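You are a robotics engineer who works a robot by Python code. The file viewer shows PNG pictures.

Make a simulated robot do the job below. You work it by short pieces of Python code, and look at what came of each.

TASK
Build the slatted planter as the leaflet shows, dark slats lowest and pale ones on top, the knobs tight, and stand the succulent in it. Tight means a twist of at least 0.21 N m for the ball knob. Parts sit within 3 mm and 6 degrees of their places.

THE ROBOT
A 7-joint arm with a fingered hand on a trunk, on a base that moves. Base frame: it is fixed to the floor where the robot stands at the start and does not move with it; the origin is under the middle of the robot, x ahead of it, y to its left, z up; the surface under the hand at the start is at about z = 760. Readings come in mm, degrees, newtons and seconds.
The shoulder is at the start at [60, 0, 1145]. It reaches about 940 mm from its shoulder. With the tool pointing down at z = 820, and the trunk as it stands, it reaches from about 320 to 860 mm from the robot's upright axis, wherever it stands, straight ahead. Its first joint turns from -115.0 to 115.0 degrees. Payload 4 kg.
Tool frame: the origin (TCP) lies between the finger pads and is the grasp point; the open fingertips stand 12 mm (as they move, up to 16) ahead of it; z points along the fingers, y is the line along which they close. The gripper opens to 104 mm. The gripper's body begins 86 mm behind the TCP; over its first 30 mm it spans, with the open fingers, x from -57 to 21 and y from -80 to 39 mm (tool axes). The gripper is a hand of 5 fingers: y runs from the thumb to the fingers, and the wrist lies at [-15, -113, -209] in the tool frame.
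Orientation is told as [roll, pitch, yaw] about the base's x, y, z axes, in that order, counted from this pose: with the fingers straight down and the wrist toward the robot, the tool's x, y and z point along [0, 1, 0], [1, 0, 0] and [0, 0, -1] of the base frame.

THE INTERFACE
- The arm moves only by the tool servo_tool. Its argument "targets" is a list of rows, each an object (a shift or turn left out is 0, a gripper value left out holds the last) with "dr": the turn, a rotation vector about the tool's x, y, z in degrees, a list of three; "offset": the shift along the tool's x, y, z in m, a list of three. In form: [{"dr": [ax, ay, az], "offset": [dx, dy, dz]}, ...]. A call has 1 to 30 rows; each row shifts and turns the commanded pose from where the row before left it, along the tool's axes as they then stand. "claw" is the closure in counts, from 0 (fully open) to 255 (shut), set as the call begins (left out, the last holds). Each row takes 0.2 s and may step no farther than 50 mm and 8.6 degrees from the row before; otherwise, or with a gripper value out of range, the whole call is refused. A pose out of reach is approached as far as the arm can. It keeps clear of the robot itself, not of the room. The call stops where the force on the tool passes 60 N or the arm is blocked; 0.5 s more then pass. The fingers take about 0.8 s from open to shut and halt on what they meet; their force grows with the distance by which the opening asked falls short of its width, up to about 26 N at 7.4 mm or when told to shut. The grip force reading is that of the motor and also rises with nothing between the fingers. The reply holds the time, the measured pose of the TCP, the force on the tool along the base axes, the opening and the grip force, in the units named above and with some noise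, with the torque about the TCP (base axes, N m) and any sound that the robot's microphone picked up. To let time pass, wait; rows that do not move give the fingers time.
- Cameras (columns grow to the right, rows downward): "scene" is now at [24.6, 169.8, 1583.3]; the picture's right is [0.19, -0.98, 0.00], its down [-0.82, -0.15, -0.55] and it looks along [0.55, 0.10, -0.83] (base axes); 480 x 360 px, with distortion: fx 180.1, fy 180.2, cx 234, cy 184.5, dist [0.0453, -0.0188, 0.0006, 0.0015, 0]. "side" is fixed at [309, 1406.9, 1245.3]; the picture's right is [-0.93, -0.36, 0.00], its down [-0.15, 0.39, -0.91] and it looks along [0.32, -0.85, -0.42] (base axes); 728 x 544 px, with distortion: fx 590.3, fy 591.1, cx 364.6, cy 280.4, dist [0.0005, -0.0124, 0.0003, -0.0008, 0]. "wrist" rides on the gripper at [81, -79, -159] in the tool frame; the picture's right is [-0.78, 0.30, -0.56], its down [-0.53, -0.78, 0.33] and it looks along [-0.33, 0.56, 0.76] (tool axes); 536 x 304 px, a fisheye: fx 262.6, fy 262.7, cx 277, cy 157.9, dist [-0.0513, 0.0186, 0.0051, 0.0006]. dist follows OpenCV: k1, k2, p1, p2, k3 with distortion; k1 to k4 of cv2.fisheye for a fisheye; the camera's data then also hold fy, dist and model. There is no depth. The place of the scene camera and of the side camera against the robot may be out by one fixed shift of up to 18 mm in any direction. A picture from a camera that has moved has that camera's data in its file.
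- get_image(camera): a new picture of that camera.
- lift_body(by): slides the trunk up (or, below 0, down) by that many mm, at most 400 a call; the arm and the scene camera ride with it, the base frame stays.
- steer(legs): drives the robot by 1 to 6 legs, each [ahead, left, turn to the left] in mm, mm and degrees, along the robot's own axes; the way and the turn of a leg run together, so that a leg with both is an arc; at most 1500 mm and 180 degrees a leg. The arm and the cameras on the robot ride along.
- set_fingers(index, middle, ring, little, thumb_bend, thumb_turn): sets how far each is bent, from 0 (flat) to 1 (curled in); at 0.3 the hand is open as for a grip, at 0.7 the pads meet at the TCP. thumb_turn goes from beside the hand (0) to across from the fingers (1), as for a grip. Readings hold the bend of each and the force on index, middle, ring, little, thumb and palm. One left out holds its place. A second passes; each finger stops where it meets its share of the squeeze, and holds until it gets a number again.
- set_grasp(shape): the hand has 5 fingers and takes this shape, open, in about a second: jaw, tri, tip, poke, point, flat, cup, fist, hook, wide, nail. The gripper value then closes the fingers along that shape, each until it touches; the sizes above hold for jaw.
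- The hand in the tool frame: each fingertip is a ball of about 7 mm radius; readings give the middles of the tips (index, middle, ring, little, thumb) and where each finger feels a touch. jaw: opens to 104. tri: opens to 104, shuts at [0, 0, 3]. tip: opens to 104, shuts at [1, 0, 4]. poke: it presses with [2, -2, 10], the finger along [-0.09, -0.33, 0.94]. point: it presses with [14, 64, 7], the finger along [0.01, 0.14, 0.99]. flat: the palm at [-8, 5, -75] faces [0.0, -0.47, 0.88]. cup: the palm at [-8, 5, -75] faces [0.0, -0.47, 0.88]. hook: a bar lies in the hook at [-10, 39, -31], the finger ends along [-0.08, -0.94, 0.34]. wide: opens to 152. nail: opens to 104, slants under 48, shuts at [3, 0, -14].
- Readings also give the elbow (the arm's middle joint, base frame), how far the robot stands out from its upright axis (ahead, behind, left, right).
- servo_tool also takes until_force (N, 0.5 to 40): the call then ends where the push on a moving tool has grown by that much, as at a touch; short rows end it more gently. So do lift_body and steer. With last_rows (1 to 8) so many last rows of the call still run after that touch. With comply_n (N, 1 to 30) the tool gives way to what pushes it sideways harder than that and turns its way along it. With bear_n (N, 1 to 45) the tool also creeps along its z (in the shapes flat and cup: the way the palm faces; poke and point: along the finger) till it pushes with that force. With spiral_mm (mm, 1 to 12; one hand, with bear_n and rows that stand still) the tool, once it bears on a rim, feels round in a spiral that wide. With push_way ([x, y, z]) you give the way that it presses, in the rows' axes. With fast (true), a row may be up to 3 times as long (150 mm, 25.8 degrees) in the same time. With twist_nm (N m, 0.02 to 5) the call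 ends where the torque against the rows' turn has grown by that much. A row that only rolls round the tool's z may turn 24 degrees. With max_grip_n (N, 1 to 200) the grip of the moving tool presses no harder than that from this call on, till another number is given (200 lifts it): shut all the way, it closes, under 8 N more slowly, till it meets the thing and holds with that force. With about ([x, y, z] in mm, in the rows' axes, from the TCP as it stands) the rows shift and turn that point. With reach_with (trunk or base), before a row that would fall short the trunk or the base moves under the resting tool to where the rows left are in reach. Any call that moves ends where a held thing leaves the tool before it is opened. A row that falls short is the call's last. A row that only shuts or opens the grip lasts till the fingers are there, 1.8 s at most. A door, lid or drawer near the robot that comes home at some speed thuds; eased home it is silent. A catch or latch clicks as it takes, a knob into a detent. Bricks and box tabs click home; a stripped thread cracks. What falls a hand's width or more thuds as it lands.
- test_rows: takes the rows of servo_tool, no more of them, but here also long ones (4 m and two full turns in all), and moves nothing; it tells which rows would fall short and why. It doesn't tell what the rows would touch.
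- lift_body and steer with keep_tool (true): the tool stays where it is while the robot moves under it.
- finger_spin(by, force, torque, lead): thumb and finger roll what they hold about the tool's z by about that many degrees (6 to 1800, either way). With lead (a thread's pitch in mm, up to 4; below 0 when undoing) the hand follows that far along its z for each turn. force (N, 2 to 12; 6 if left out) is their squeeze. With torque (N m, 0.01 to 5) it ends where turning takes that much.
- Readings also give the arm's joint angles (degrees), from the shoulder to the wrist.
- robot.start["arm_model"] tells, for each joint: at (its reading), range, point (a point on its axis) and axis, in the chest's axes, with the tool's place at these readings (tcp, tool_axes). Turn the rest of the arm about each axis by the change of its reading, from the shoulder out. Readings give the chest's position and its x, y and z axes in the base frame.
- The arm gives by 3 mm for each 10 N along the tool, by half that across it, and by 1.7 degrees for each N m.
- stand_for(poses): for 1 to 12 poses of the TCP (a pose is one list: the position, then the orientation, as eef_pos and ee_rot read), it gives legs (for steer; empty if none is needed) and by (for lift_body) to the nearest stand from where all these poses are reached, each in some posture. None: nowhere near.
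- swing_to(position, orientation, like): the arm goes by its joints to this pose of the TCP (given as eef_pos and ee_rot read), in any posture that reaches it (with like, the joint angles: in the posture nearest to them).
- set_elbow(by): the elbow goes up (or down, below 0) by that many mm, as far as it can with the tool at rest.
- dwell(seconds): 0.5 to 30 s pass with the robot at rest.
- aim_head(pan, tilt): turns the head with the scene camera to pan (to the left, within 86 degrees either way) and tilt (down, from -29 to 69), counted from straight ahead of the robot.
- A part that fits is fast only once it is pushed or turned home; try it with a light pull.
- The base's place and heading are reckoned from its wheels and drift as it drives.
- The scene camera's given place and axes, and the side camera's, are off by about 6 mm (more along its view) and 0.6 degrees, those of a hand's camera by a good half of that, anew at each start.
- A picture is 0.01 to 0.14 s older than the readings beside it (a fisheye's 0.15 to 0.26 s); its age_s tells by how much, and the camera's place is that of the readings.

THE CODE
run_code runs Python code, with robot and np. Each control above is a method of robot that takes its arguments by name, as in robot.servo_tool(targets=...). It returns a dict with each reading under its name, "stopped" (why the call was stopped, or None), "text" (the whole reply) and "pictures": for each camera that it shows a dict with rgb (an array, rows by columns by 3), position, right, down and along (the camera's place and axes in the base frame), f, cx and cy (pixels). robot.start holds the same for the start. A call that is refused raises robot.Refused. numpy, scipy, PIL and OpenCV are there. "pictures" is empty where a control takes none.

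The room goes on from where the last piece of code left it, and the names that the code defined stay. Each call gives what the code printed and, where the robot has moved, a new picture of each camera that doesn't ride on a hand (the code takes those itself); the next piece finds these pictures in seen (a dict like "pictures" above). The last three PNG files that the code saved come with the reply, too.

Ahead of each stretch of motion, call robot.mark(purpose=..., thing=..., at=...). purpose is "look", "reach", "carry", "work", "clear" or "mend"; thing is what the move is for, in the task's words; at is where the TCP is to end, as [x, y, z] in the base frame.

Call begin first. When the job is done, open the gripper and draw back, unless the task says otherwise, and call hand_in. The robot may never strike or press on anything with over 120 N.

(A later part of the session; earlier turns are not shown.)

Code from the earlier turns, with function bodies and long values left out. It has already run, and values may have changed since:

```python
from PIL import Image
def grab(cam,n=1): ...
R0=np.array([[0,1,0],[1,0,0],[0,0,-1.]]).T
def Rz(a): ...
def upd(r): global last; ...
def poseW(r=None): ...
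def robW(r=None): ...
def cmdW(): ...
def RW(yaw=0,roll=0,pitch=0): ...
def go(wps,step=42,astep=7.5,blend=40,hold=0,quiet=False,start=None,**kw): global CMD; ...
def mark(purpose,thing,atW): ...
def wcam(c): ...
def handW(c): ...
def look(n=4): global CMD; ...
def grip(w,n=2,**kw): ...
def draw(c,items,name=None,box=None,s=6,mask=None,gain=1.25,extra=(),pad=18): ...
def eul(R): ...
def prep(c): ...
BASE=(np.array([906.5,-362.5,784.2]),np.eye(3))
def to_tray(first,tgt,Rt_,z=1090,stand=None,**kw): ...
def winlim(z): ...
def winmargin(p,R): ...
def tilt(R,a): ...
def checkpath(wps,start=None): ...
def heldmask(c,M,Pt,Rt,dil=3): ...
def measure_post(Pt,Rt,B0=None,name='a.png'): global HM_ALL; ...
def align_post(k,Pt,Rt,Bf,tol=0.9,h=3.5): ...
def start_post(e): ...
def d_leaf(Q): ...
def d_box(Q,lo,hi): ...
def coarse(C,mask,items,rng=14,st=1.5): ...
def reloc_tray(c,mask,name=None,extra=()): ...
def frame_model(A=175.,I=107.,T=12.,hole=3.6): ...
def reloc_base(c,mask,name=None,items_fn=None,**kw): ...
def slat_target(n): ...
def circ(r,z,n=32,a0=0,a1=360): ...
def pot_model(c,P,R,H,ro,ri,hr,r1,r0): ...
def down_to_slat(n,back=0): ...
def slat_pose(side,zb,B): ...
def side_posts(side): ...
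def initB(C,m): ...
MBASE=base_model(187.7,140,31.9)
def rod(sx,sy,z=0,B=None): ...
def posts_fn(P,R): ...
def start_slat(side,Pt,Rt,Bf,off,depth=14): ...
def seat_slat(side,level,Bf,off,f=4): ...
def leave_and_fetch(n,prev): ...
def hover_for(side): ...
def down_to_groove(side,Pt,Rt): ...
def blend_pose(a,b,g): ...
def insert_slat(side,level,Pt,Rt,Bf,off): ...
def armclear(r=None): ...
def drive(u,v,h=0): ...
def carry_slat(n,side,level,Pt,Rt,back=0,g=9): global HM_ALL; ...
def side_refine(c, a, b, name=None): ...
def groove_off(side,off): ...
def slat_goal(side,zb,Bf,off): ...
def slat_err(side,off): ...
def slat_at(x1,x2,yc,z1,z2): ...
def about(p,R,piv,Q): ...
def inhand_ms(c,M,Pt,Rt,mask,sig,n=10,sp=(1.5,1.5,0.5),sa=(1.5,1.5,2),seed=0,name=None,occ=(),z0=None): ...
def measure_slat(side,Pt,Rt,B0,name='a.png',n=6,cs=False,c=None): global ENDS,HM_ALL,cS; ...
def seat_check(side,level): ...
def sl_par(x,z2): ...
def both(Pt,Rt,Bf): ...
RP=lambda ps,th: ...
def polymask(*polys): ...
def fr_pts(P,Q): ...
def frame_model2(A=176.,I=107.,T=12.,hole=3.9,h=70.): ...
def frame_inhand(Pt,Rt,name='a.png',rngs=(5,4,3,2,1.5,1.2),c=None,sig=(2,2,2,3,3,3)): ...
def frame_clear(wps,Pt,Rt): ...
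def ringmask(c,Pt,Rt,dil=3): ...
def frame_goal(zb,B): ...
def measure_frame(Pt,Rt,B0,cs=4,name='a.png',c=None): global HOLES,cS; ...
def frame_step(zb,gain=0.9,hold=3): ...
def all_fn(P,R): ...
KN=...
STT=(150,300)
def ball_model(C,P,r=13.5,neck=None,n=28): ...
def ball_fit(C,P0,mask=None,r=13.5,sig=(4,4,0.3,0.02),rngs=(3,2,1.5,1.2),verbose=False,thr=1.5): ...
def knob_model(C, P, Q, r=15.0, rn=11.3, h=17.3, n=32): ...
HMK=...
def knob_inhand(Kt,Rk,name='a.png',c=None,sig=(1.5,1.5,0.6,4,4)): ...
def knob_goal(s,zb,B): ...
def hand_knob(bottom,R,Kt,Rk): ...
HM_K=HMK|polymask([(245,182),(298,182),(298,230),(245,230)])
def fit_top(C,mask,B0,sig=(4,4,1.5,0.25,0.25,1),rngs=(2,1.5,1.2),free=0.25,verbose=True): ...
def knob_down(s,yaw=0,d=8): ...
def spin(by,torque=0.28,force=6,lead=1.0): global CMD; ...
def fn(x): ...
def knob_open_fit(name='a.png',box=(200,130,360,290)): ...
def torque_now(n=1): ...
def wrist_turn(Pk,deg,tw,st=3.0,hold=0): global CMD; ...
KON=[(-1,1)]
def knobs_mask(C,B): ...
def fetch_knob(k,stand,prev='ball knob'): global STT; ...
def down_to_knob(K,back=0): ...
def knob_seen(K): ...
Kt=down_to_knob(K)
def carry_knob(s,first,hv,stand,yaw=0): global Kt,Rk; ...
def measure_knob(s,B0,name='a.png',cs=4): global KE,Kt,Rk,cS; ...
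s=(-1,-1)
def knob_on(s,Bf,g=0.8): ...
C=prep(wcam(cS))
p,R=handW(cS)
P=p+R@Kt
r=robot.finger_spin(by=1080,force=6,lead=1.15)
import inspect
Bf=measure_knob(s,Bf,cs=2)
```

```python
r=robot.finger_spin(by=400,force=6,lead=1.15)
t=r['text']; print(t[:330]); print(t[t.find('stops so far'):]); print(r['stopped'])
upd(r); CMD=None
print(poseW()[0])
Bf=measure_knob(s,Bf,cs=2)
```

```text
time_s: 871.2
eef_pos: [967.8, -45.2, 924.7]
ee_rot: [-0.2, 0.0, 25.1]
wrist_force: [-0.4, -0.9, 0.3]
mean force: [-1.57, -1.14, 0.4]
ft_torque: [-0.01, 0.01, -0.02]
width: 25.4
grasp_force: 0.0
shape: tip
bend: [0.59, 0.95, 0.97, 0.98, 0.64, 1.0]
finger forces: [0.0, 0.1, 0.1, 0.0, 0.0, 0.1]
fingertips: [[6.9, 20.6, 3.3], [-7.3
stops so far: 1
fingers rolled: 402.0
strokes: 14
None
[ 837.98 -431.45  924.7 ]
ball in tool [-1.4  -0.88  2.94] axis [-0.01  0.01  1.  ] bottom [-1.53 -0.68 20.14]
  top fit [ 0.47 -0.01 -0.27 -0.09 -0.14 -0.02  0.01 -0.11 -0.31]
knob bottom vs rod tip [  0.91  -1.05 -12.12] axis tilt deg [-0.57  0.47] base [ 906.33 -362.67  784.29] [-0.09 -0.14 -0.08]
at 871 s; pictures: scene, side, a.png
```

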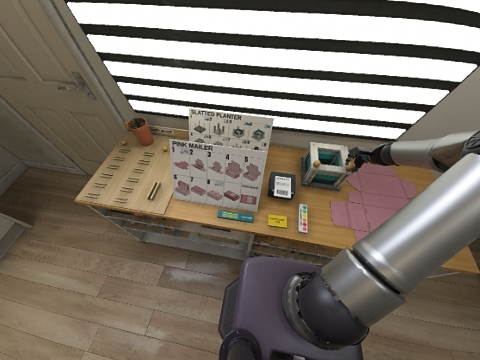

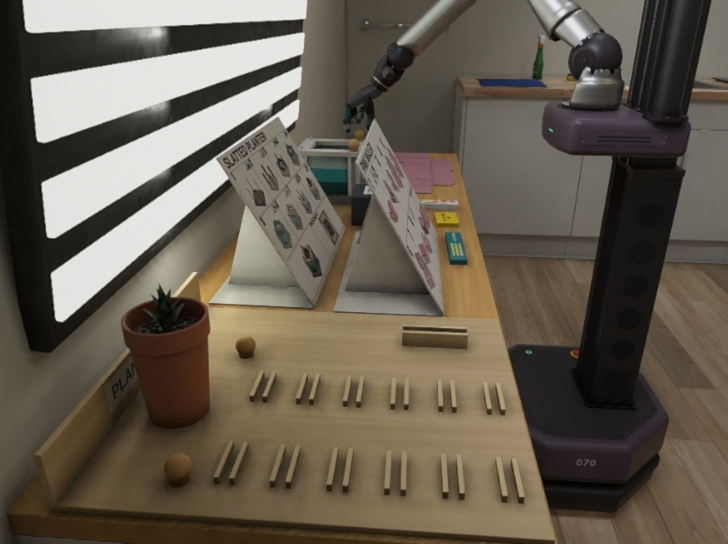

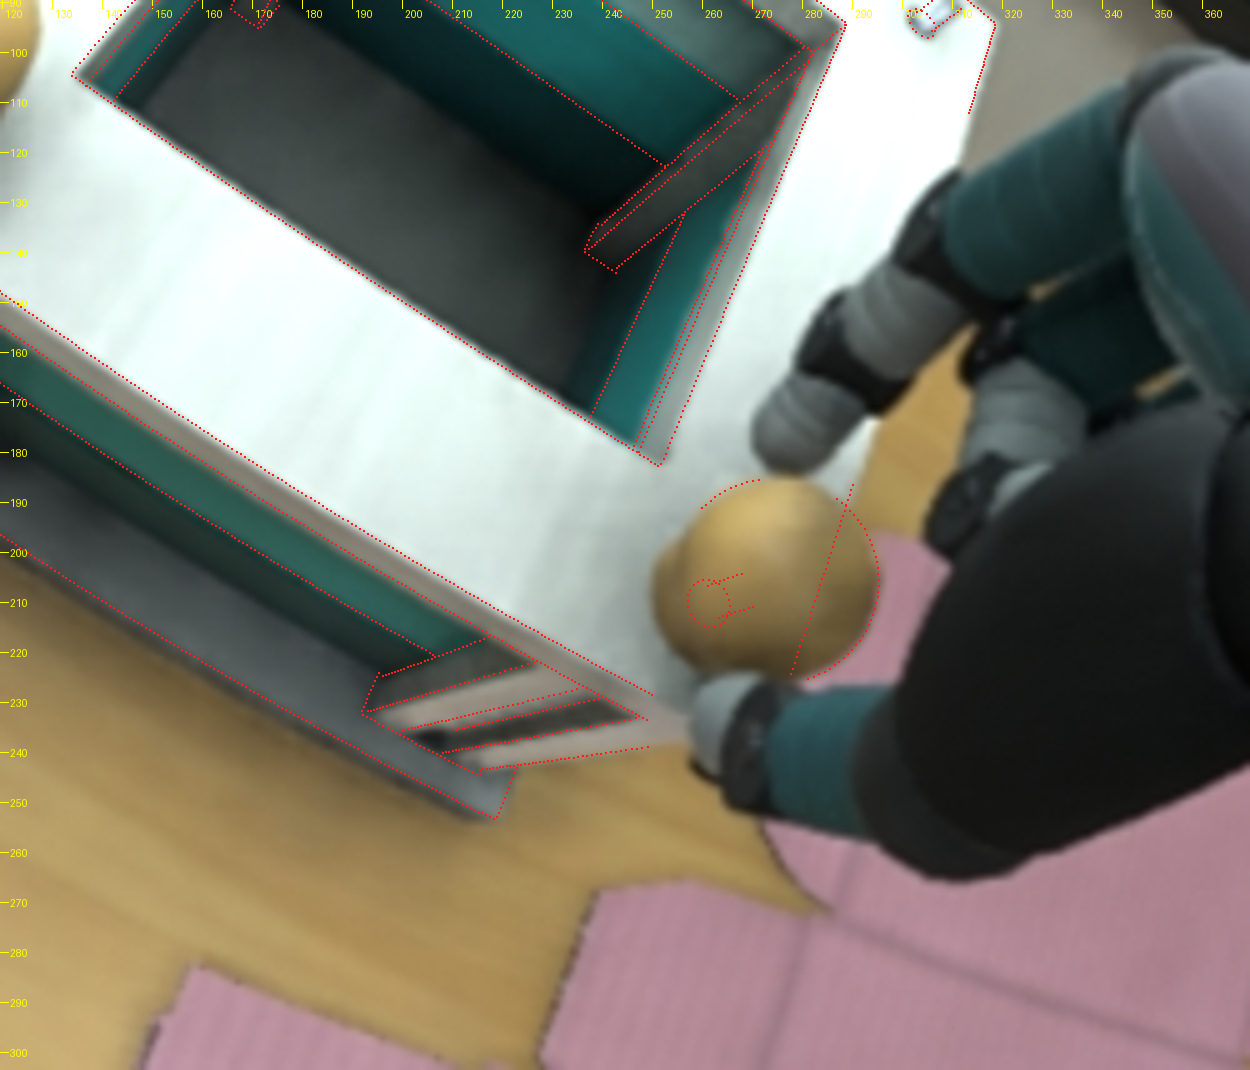

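```python
Pk=rod(s[0],s[1],138.3,Bf); p,R=cmdW(); pm,Rm=poseW()
print('ball in tool now',Rm.T@(Pk-pm))
tg=Pk-R@np.array([0.3,-1,2.5]); print(tg-p)
mark('work','ball knob',tg)
if np.linalg.norm(tg-p)>1.0:
    r=go([(tg,R)],step=5,hold=1)
r=grip(None,2,max_grip_n=200); print(r['fingertips'], r['width'], r['grasp_force'], r['wrist_force'])
```

```text
ball in tool now [-0.91 -2.09  2.18]
[-0.63 -0.79  0.78]
t 871.8 W [ 836.35 -432.34  926.1 ] [-0.2  0.   0. ] F [ 0.22  0.23 -0.4 ] T [0.01 0.02 0.03] w 33.0 g 0.1 ff [0.0, 0.1, 0.0, 0.1, 0.1, 0.0] STOP None
    ["joints allow a turn about the tool's z of: [160.0, -100.0]", 'stops so far: 1']
t 873.1 W [ 835.81 -432.09  925.  ] [-0.2 -0.1  0. ] F [-0.37  0.39  0.1 ] T [-0.   -0.03  0.  ] w 21.1 g 25.9 ff [23.4, 0.0, 0.0, 0.0, 22.8, 0.0] STOP None
    ['mean force: [0.06, 0.29, 0.1]', 'touch: [[0.1, 13.3, 5.8], -, -, -, [0.2, -14.9, 3.2]]', "joints allow a turn about the tool's z of: [160.0, -100.0]", 'stops so far: 1']
[[0.5, 17.3, 3.5], [-8.6, -3.4, -53.0], [-25.3, -7.4, -60.9], [-35.8, -8.4, -67.3], [1.0, -19.3, 3.4]] 21.1 25.9 [-0.5, 0.2, 0.1]
at 873 s; pictures: scene, side
```

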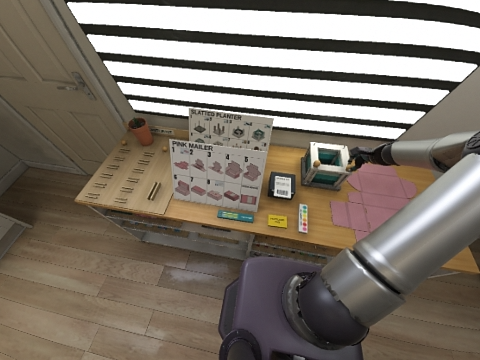

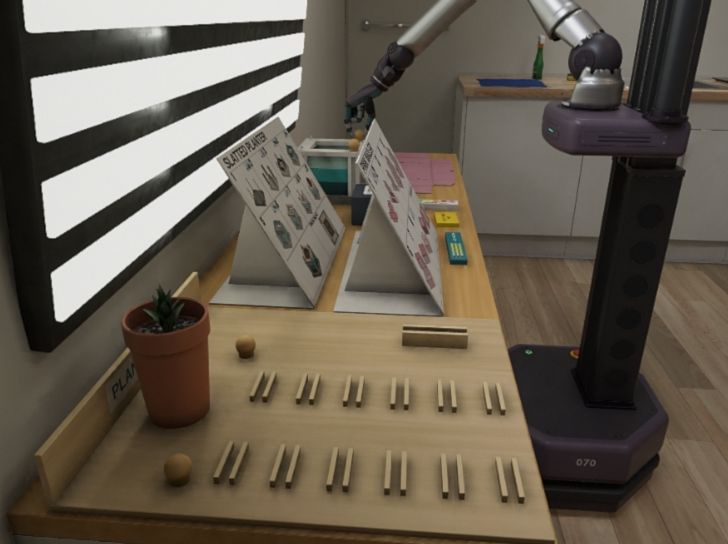

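```python
p,R=cmdW(); print(p, poseW()[0], Pk)
r=wrist_turn(Pk,45,0.25,hold=1)
```

```text
[ 836.89 -432.66  925.03] [ 835.81 -432.09  925.  ] [ 835.89 -432.37  922.52]
t 876.6 W [ 835.73 -432.49  925.3 ] [  0.1   0.1 -28.7] F [1.68 0.76 0.2 ] T [-0.02 -0.04  0.23] w 20.2 g 26.0 ff [24.6, 0.2, 0.1, 0.0, 23.9, 0.0] STOP stopped in row 11: the torque grew by the amount asked; the commanded pose is now the measured one
    ['touch: [[0.0, 13.3, 4.1], -, -, -, [-2.3, -14.1, 3.0]]', "joints allow a turn about the tool's z of: [130.0, -130.0]", 'stops so far: 1', 'stopped in row 11: the torque grew by the amount asked; the commanded pose is now the measured one']
[[0.0, 16.2, 3.0], [-8.9, -1.2, -58.9], [-25.5, -4.3, -66.1], [-37.1, -4.8, -70.1], [-2.5, -19.7, 2.5]]
at 877 s; pictures: scene, side
```

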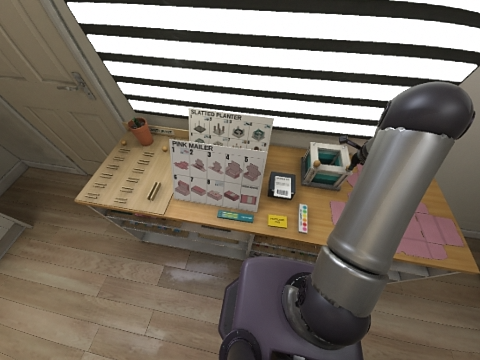

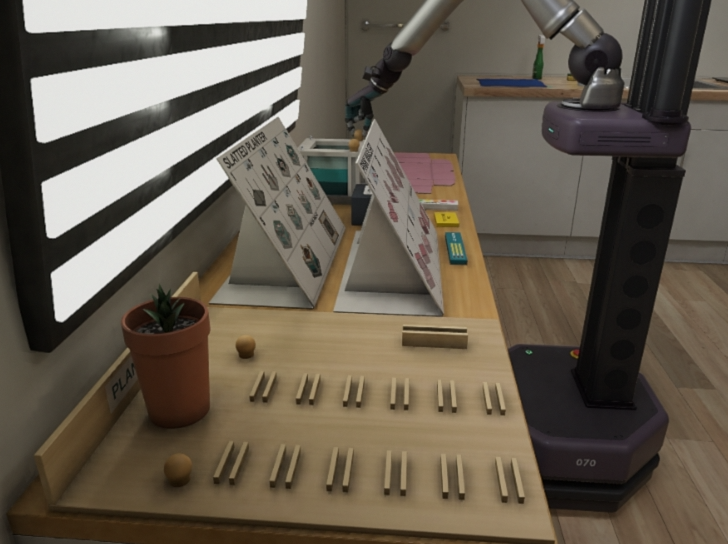

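```python
c=look(8); C=prep(wcam(c)); mk=HM_K|knobs_mask(C,Bf)
B2=fit_top(C,mk,(Bf[0],Rz(eul(Bf[1])[2]))); print(B2[0],eul(B2[1]), Bf[0],eul(Bf[1]))
draw(C,[(MBASE,*B2)]+all_fn(*B2),'a.png',mask=HMK,pad=20)
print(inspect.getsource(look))
T=[];F=[]
for i in range(12):
    r=robot.get_image(camera='wrist'); T.append(r['ft_torque']); F.append(r['wrist_force'])
print(np.mean(T,0),np.std(T,0),np.mean(F,0))
```

```text
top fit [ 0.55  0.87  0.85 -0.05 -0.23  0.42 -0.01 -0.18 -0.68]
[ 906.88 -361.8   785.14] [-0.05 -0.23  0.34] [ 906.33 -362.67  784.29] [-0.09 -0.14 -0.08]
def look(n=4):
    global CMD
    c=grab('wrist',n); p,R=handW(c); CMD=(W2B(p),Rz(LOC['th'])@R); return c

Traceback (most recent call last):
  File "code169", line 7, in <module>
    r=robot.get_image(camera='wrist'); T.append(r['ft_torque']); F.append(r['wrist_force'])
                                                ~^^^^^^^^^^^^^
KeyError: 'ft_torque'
at 877 s; pictures: a.png
```

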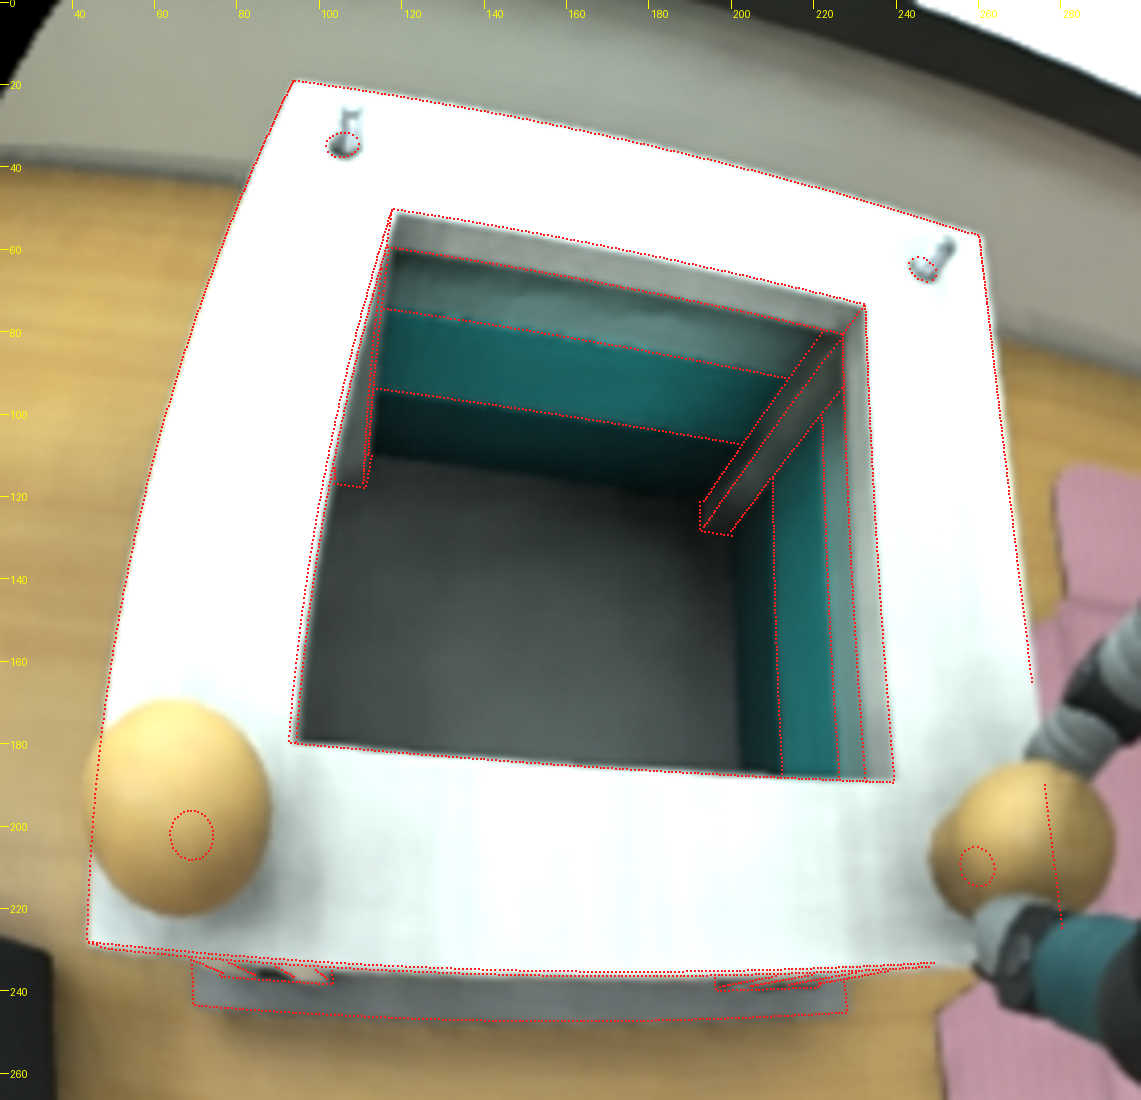

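```python
r=wrist_turn(Pk,8,0.06,st=2.0,hold=2)
```

```text
t 878.6 W [ 836.87 -433.36  926.2 ] [  0.    0.  -35.9] F [-1.42 -0.44 -0.5 ] T [-0.    0.01  0.3 ] w 20.2 g 25.9 ff [22.5, 0.0, 0.0, 0.0, 23.4, 0.0] STOP stopped in row 5: the torque grew by the amount asked; the commanded pose is now the measured one
    ['touch: [[1.0, 12.7, 4.8], -, -, -, [0.4, -14.3, 3.5]]', "joints allow a turn about the tool's z of: [120.0, -140.0]", 'stops so far: 1', 'stopped in row 5: the torque grew by the amount asked; the commanded pose is now the measured one']
[[1.1, 16.3, 4.0], [-8.9, -1.2, -58.9], [-25.5, -4.3, -66.1], [-37.1, -4.8, -70.1], [-0.1, -19.4, 2.9]]
at 879 s; pictures: scene, side
```

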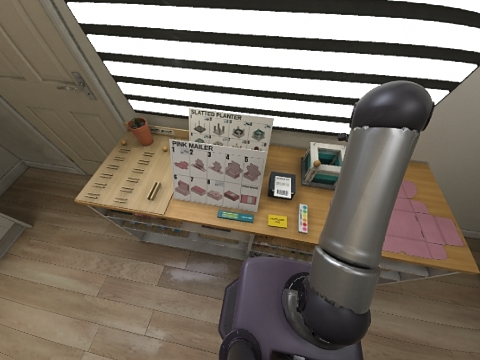

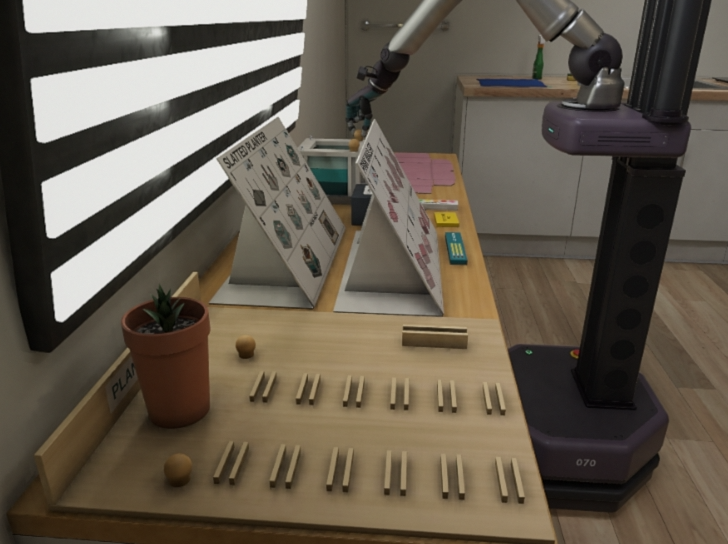

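```python
KON.append(s); print(KON,KN,STT,robW())
```

```text
[(-1, 1), (-1, -1)] {'k1': array([598. , 405. , 787.2]), 'k2': array([776. , 480. , 787.2]), 'k3': array([918. , 526.5, 787.2]), 'k4': array([922. , 788.5, 787.2])} (225, 300) [ 209.41 -201.18    0.  ]
at 879 s; pictures: none, as the robot has not moved
```

```python
K=fetch_knob('k3',(225,320))
```

```text
t 880.2 W [ 836.95 -433.18  926.4 ] [  0.    0.  -36.3] F [-0.04 -0.31  0.7 ] T [ 0.    0.   -0.06] w 43.8 g 0.0 ff [0.0, 0.0, 0.0, 0.1, 0.0, 0.1] STOP None
    ['mean force: [-0.19, -0.14, -0.04]', "joints allow a turn about the tool's z of: [120.0, -140.0]", 'stops so far: 1']
t 884.1 W [ 864.61   -5.64 1086.3 ] [ 0.1  0.1 -0.1] F [ 0.23 -0.22 -1.  ] T [ 0.02  0.02 -0.01] w 43.8 g 0.1 ff [0.0, 0.0, 0.1, 0.1, 0.1, 0.0] STOP None
    ["joints allow a turn about the tool's z of: [100.0, -120.0]", 'stops so far: 1']
leg [ 15.6 521.2  -0. ] rob [228.45 316.41   0.1 ]
t 887.5 W [ 877.75  519.13 1084.1 ] [0.1 0.1 0.2] F [-0.01  0.22 -0.1 ] T [ 0.02 -0.01 -0.04] w 43.8 g 0.0 ff [0.0, 0.0, 0.0, 0.1, 0.0, 0.0] STOP None
    ['stops so far: 1']
  elbow [ 436.11  473.78 1420.6 ] forearm axis to leaflets 301 317 joints [-45.3, 38.2, -38.5, 80.9, 19.8, 32.4, 7.4]
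k3 [911.9  530.32 787.5 ] [-6.1   3.82  0.3 ] 0.06
at 888 s; pictures: scene, side, b.png
```

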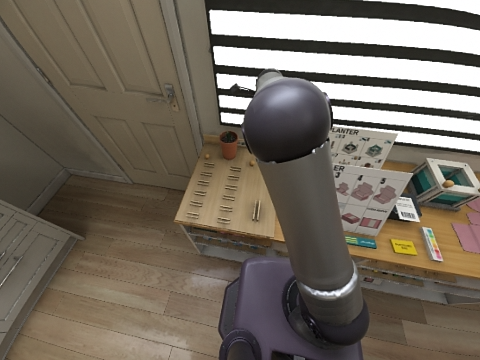

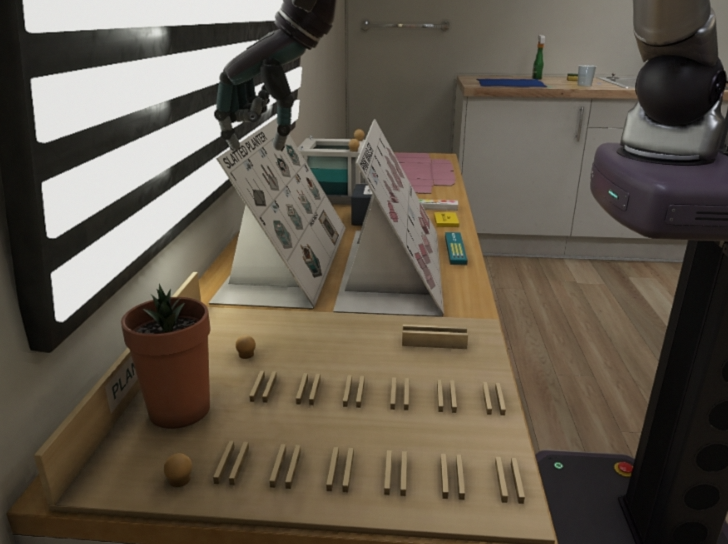

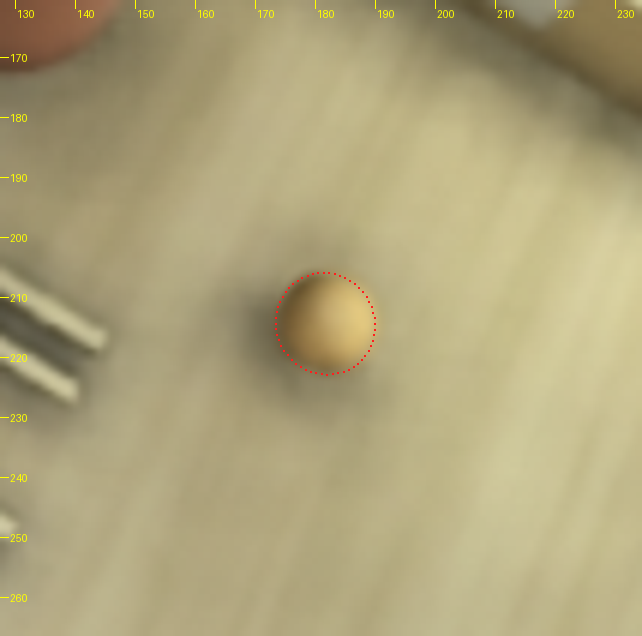

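```python
cP3=grab('wrist',6)
Kt=down_to_knob(K,back=8); Rk=R0.T
cP3b=grab('wrist',6)
Image.fromarray(cP3b['rgb'].astype(np.uint8)).resize((1072,608),Image.BICUBIC).save('b.png')
```

```text
t 890.4 W [911.78 530.25 790.9 ] [0.2 0.  0.1] F [-0.29  0.8  -0.1 ] T [0.   0.01 0.02] w 43.8 g 0.1 ff [0.0, 0.0, 0.1, 0.1, 0.1, 0.0] STOP None
    ['mean force: [0.3, 0.28, -0.23]', "joints allow a turn about the tool's z of: [80.0, -100.0]", 'stops so far: 1']
  elbow [ 560.33  506.04 1256.3 ] forearm axis to leaflets 148 167 joints [-33.8, 71.1, -22.7, 72.1, 26.0, 6.1, 7.5]
ball [913.31 529.95 787.44] in tool [-0.21 -0.73  4.18]
at 890 s; pictures: scene, side, a.png, b.png
```

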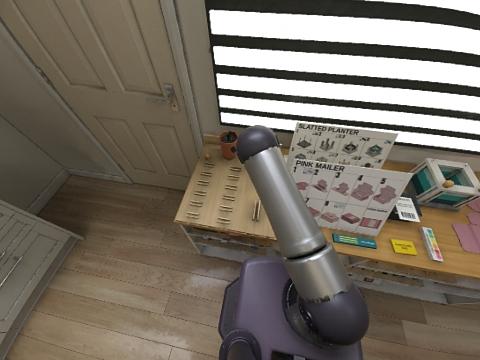

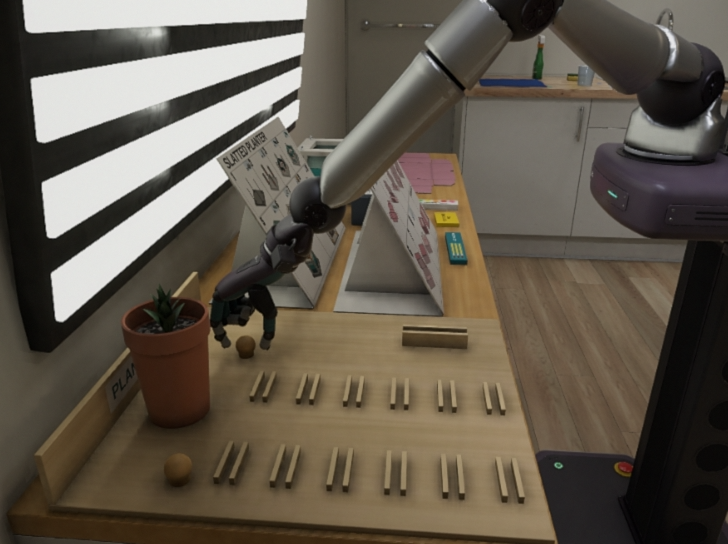

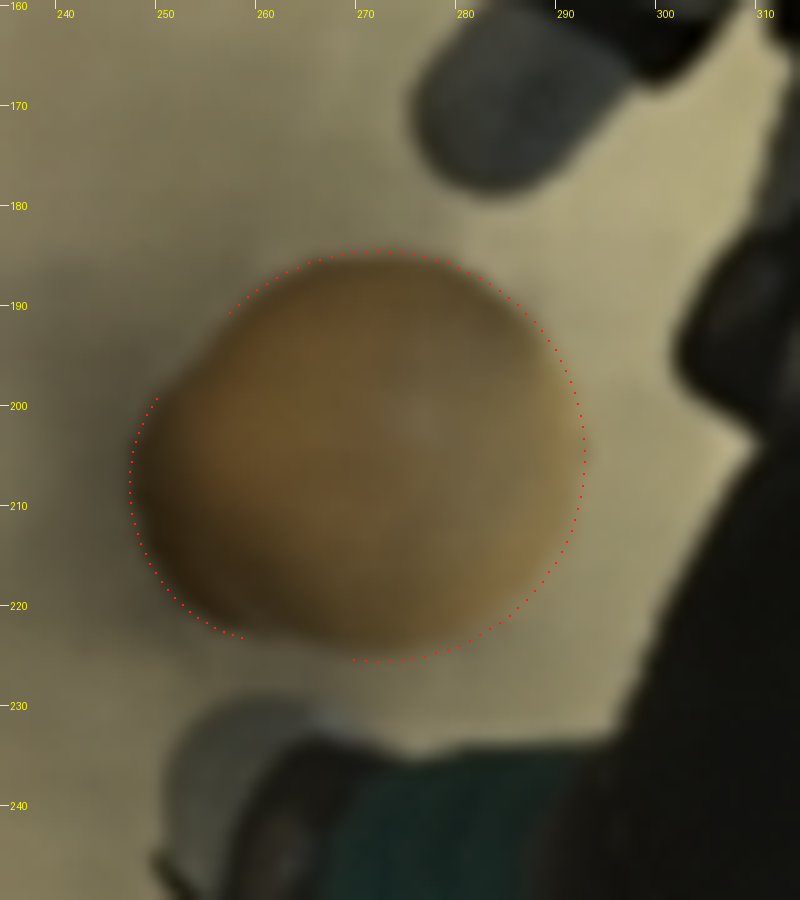

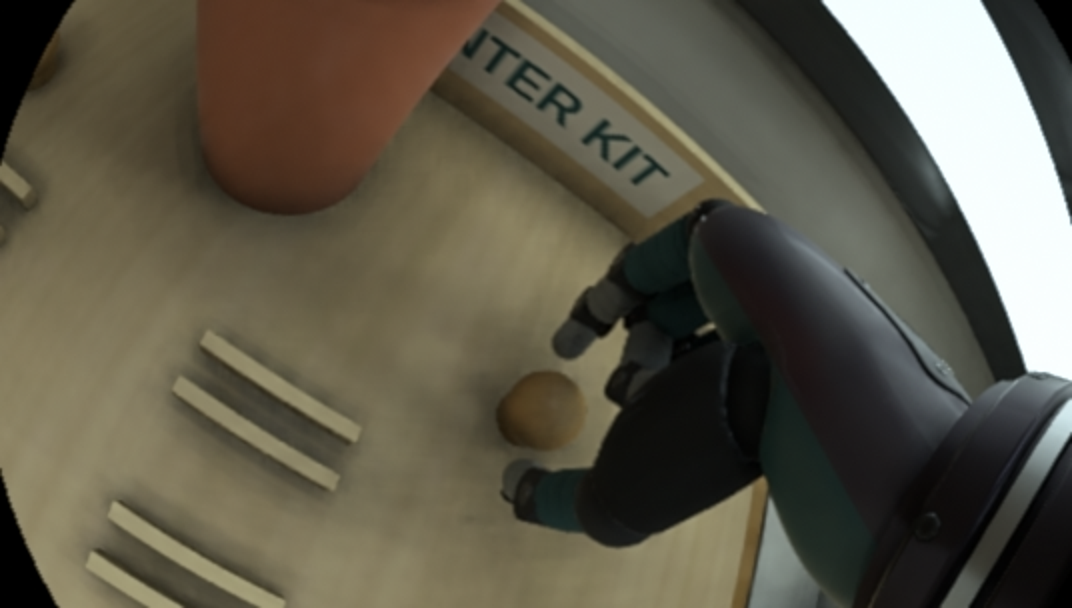

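```python
s=(1,-1)
for y in (30,20,10,0,-20,-40,-60): print(y, round(winmargin(rod(1,-1,141,BASE),RW(y)),1), end='; ')
print()
p,R=cmdW(); first=[(p+[-4,0,50],R),(p+[-30,0,200],R)]
carry_knob(s,first,(925,-425),(222,-170),0)
```

```text
30 33.4; 20 38.9; 10 39.7; 0 40.8; -20 39.6; -40 41.4; -60 14.1; 
t 892.7 W [911.78 530.25 791.1 ] [0.1 0.  0.1] F [-0.3  -0.41  0.4 ] T [-0.02 -0.01 -0.04] w 21.6 g 9.0 ff [8.0, 0.0, 0.0, 0.0, 8.2, 0.1] STOP None
    ['mean force: [0.1, -0.12, 0.41]', 'touch: [[-0.2, 12.6, 5.1], -, -, -, [2.1, -13.7, 3.7]]', "joints allow a turn about the tool's z of: [80.0, -100.0]", 'stops so far: 1']
ball in tool [-0.8  -0.29  4.14] axis [-0.02  0.02  1.  ] bottom [-1.07  0.02 21.33]
t 897.2 W [ 928.28   62.38 1086.3 ] [-0.2 -0.1 -0.2] F [-0.23  0.44 -0.1 ] T [ 0.02 -0.02  0.03] w 22.0 g 9.3 ff [8.1, 0.1, 0.0, 0.1, 8.2, 0.1] STOP None
    ['touch: [[1.2, 12.2, 5.1], -, -, -, [1.8, -13.8, 4.2]]', "joints allow a turn about the tool's z of: [100.0, -50.0]", 'stops so far: 1']
leg [  -6.8 -486.7   -0.1] rob [ 226.1  -159.42    0.6 ]
t 900.1 W [ 931.9  -409.41 1087.3 ] [-0.1 -0.1  0.3] F [ 0.86 -0.29 -0.3 ] T [0.01 0.   0.02] w 22.0 g 8.9 ff [8.1, 0.0, 0.0, 0.1, 8.2, 0.0] STOP None
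    ['touch: [[0.8, 13.1, 5.1], -, -, -, [0.6, -14.3, 4.3]]', 'stops so far: 1']
  elbow [ 519.96 -256.98 1384.2 ] forearm axis to leaflets 422 441 joints [23.0, 47.1, -9.1, 57.6, 32.3, 45.4, -43.7]
ball in tool [-0.51 -0.02  4.16] axis [0. 0. 1.] bottom [-0.44  0.01 21.36]
coarse [ 6. 12.]
  top fit [-0.24 -0.03  0.52  0.01 -0.02  0.59  0.2  -0.01 -0.22]
  reloc shift [ -5.76 -11.97] turn -0.59 rob [ 222.48 -164.5     0.01]
at 901 s; pictures: scene, side, c.png
```

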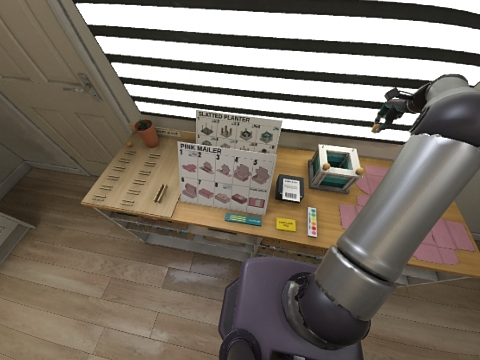

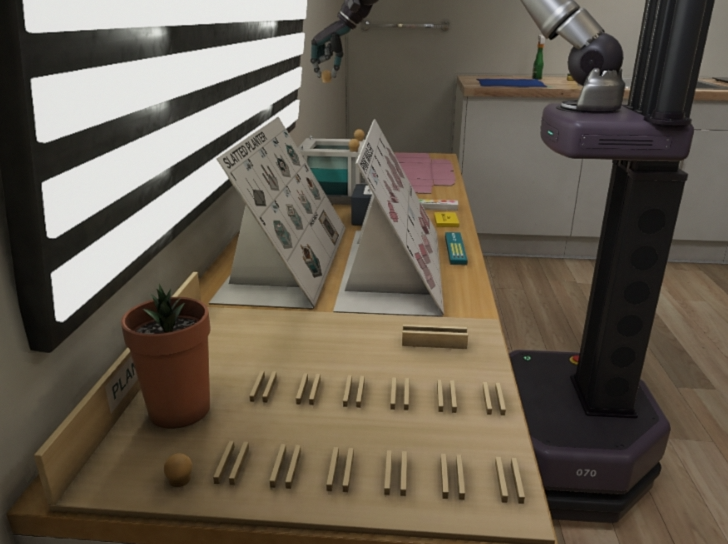

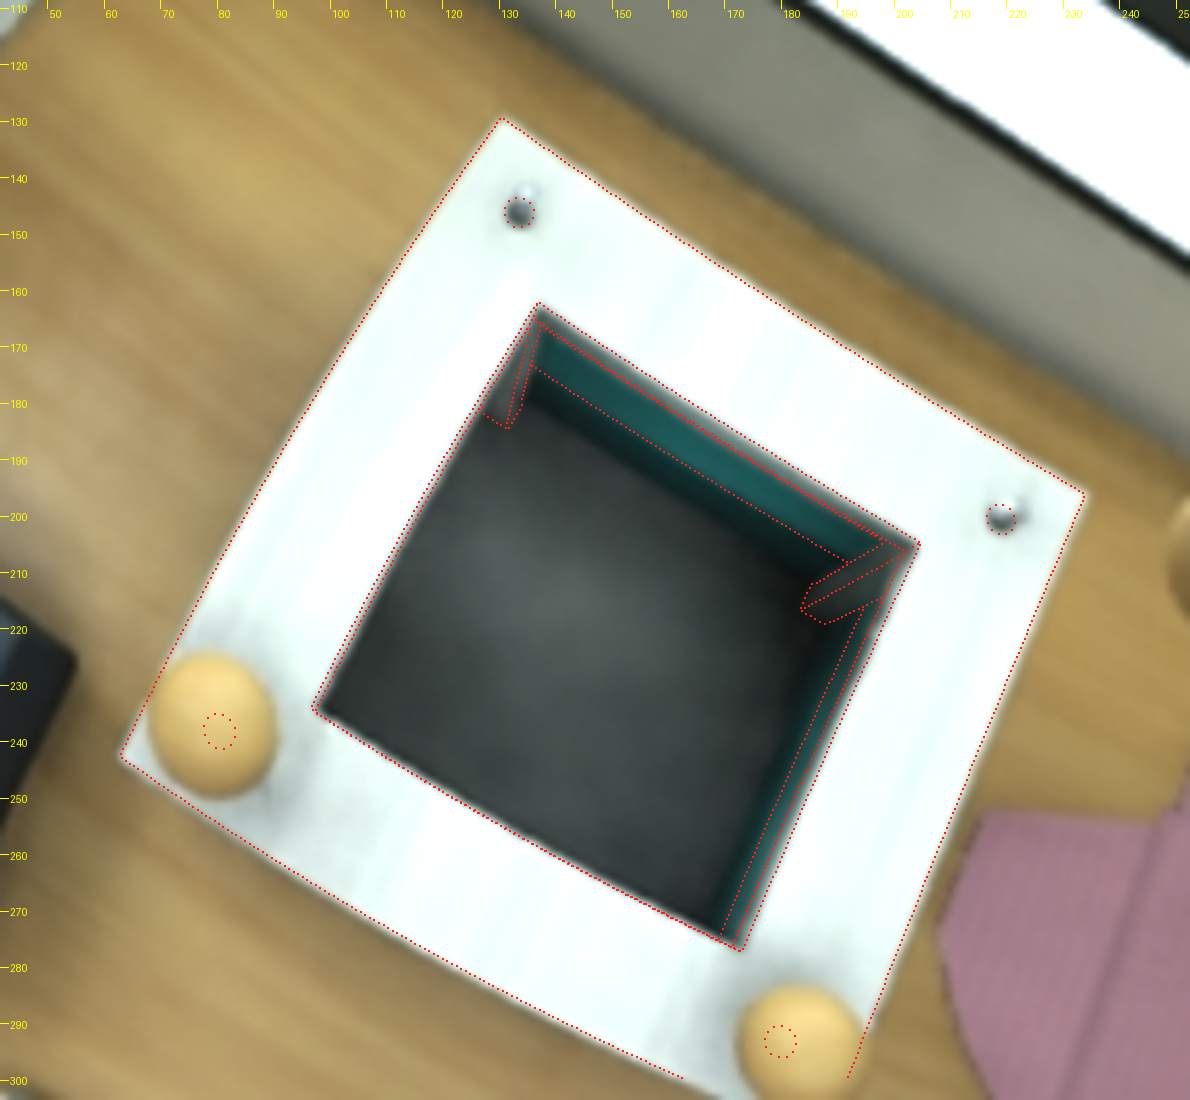

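```python
Bf=knob_down(s,0); armclear()
```

```text
t 902.5 W [ 975.78 -431.55  944.2 ] [-0.1  -0.1  -0.29] F [ 0.77 -0.7  -0.8 ] T [-0.04  0.02 -0.05] w 22.0 g 8.9 ff [8.1, 0.0, 0.1, 0.0, 8.1, 0.0] STOP None
    ['mean force: [-0.03, -0.29, -0.7]', 'touch: [[0.8, 13.5, 4.6], -, -, -, [0.2, -13.6, 3.0]]', "joints allow a turn about the tool's z of: [90.0, -30.0]", 'stops so far: 1']
ball in tool [-0.67 -0.04  4.17] axis [-0.01 -0.01  1.  ] bottom [-0.78 -0.27 21.37]
  top fit [ 0.07  0.86 -0.04  0.08 -0.08 -0.02 -0.03 -0.04 -0.3 ]
knob bottom vs rod tip [0.17 0.27 6.96] axis tilt deg [0.72 0.46] base [ 905.57 -362.64  784.16] [ 0.08 -0.08 -0.02]
  elbow [ 573.23 -293.05 1287.  ] forearm axis to leaflets 358 377 joints [24.0, 66.1, -5.6, 46.1, 33.2, 37.4, -45.6]
at 903 s; pictures: scene, side, a.png
```

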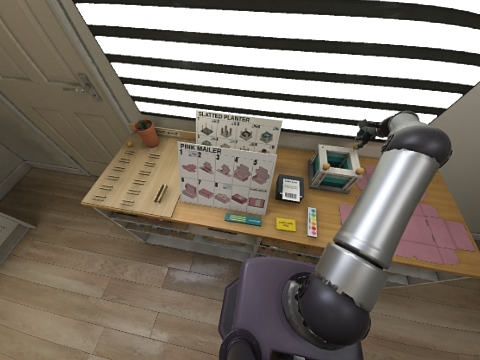

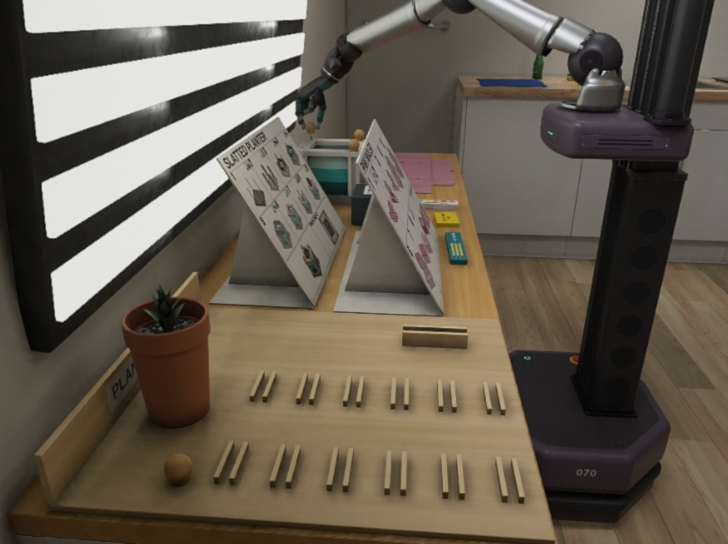

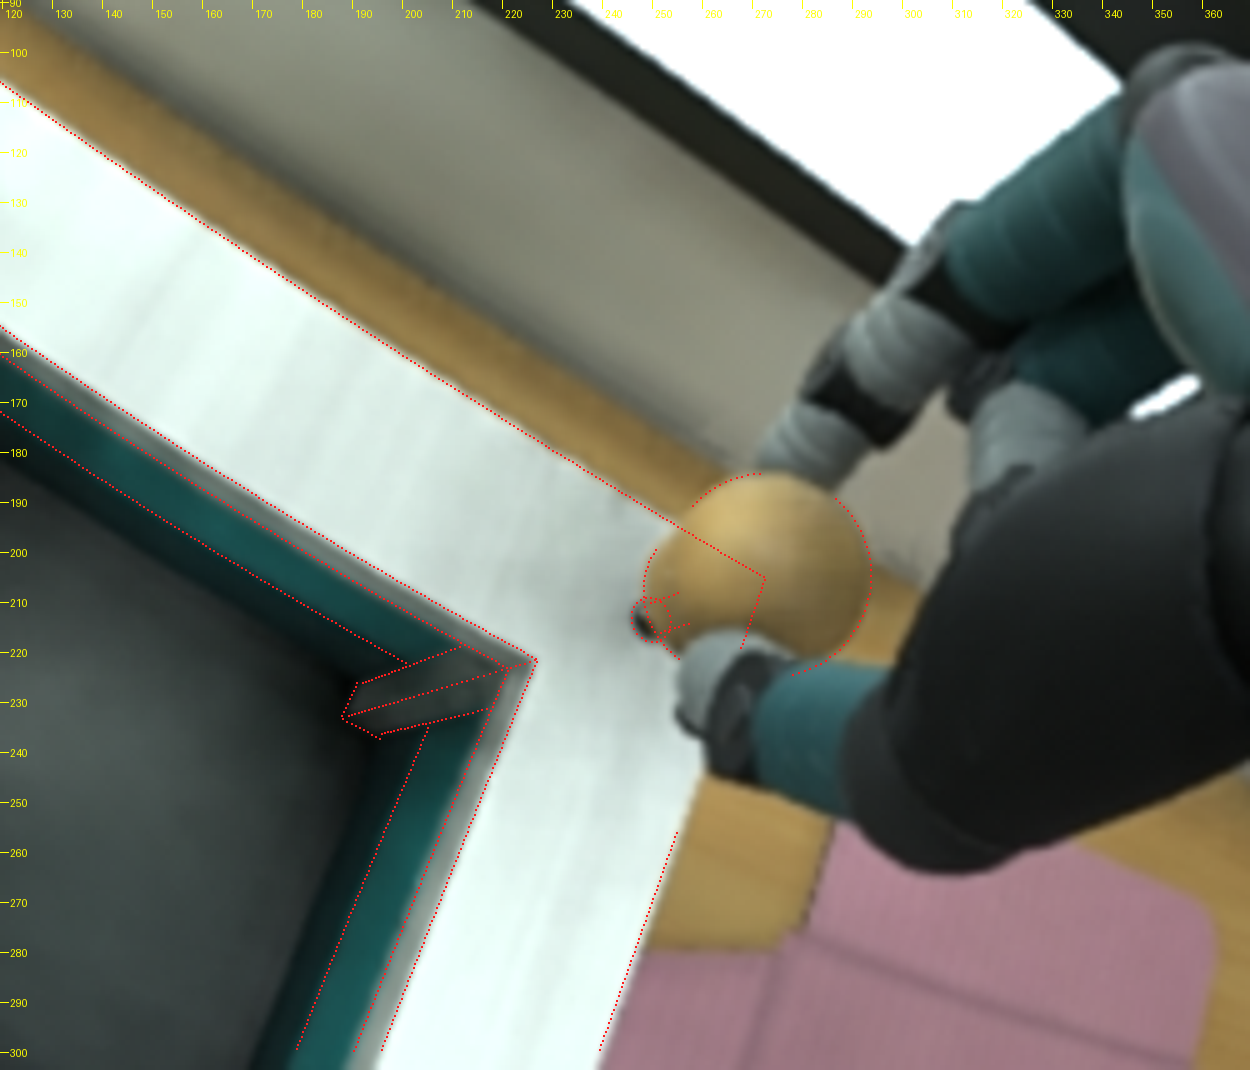

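```python
Bf=knob_on(s,Bf)
```

```text
t 905.2 W [ 975.44 -432.49  931.1 ] [-0.1  -0.1  -0.29] F [ 0.2 -1.2  1. ] T [ 0.01 -0.   -0.02] w 21.3 g 8.8 ff [7.6, 0.0, 0.0, 0.0, 7.1, 0.1] STOP stopped in row 11: the force on the tool changed by as much as was asked; the commanded pose now lies on the row's line, as far along as the tool got
    ['touch: [[1.0, 12.1, 4.2], -, -, -, [1.7, -13.3, 2.5]]', "joints allow a turn about the tool's z of: [90.0, -30.0]", 'stops so far: 1', "stopped in row 11: the force on the tool changed by as much as was asked; the commanded pose now lies on the row's line, as far along as the tool got"]
ball in tool [-0.25 -0.15  4.2 ] axis [-0.01  0.    1.  ] bottom [-0.49 -0.1  21.4 ]
  top fit [-0.48  0.39  0.19  0.01 -0.09 -0.05 -0.05 -0.08 -0.46]
knob bottom vs rod tip [ 0.23 -0.54 -7.03] axis tilt deg [-0.19  0.91] base [ 906.09 -363.25  784.35] [ 0.01 -0.09 -0.07]
at 905 s; pictures: scene, side, a.png
```

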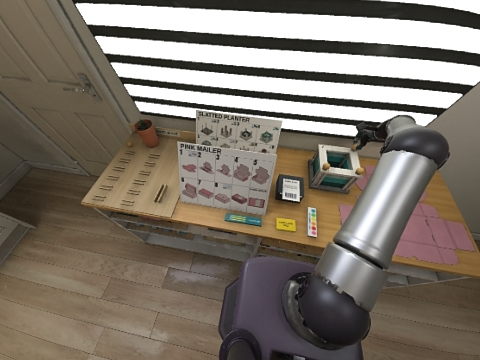

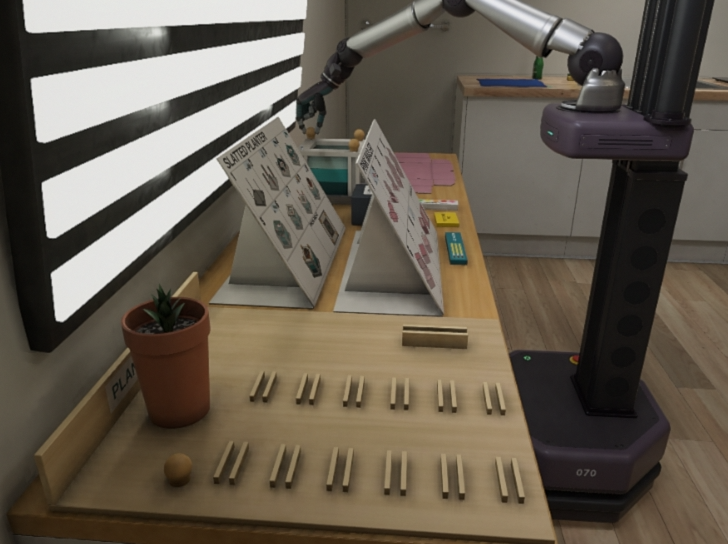

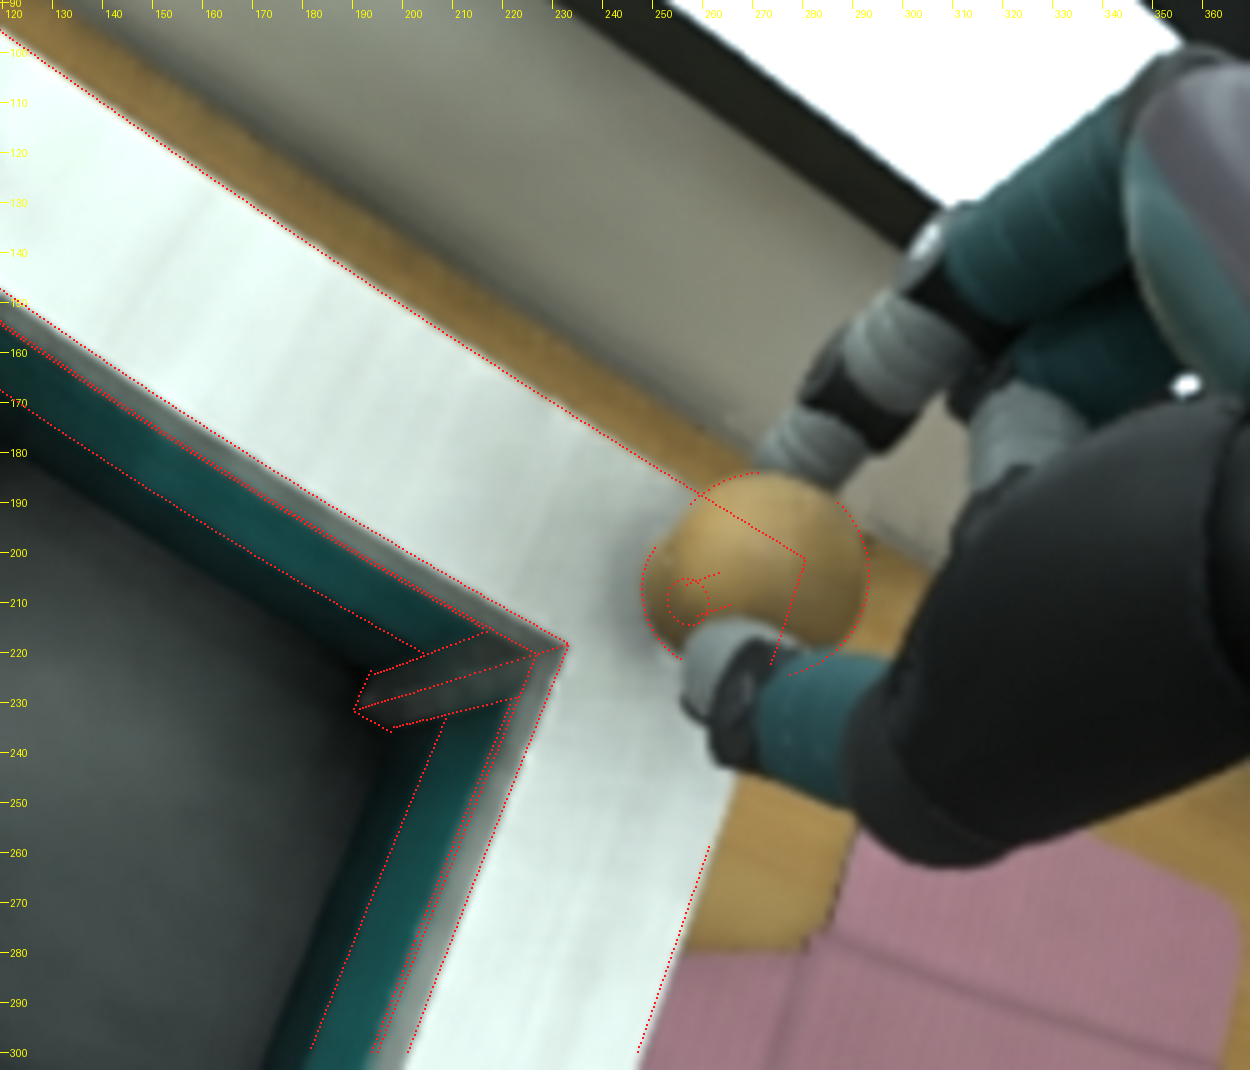

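```python
p,R=cmdW(); mark('work','ball knob',p+[0,0,-4.5])
r=robot.finger_spin(by=1080,force=6,lead=1.15)
t=r['text']; print(t[:200]); print(t[t.find('stops so far'):]); print(r['stopped'])
upd(r); CMD=None
print(poseW()[0], r['fingertips'])
Kt=np.array([-0.5,-1.0,4.0])
Bf=measure_knob(s,Bf,cs=2)
```

```text
time_s: 956.8
eef_pos: [1092.7, 25.6, 929.2]
ee_rot: [0.1, -0.1, 25.5]
wrist_force: [-0.6, -0.6, 0.4]
ft_torque: [0.02, -0.01, 0.01]
width: 27.6
grasp_force: 0.1
shape: tip
bend: [0.61, 0.96, 0.98, 0.
stops so far: 1
fingers rolled: 1081.0
strokes: 26
None
[ 974.64 -433.    929.2 ] [[9.4, 19.2, 3.4], [-9.2, -2.0, -52.4], [-25.1, -5.5, -58.8], [-35.7, -6.4, -65.2], [-8.2, -19.6, 3.0]]
ball in tool [-0.17  0.04  4.03] axis [-0.03  0.02  1.  ] bottom [-0.73  0.33 21.22]
  top fit [ 0.29  0.27 -0.96 -0.04 -0.08  0.03 -0.05 -0.08 -0.53]
knob bottom vs rod tip [-0.06 -0.28 -9.75] axis tilt deg [-0.9   1.89] base [ 906.38 -363.97  783.39] [-0.04 -0.08 -0.04]
at 957 s; pictures: scene, side, a.png
```

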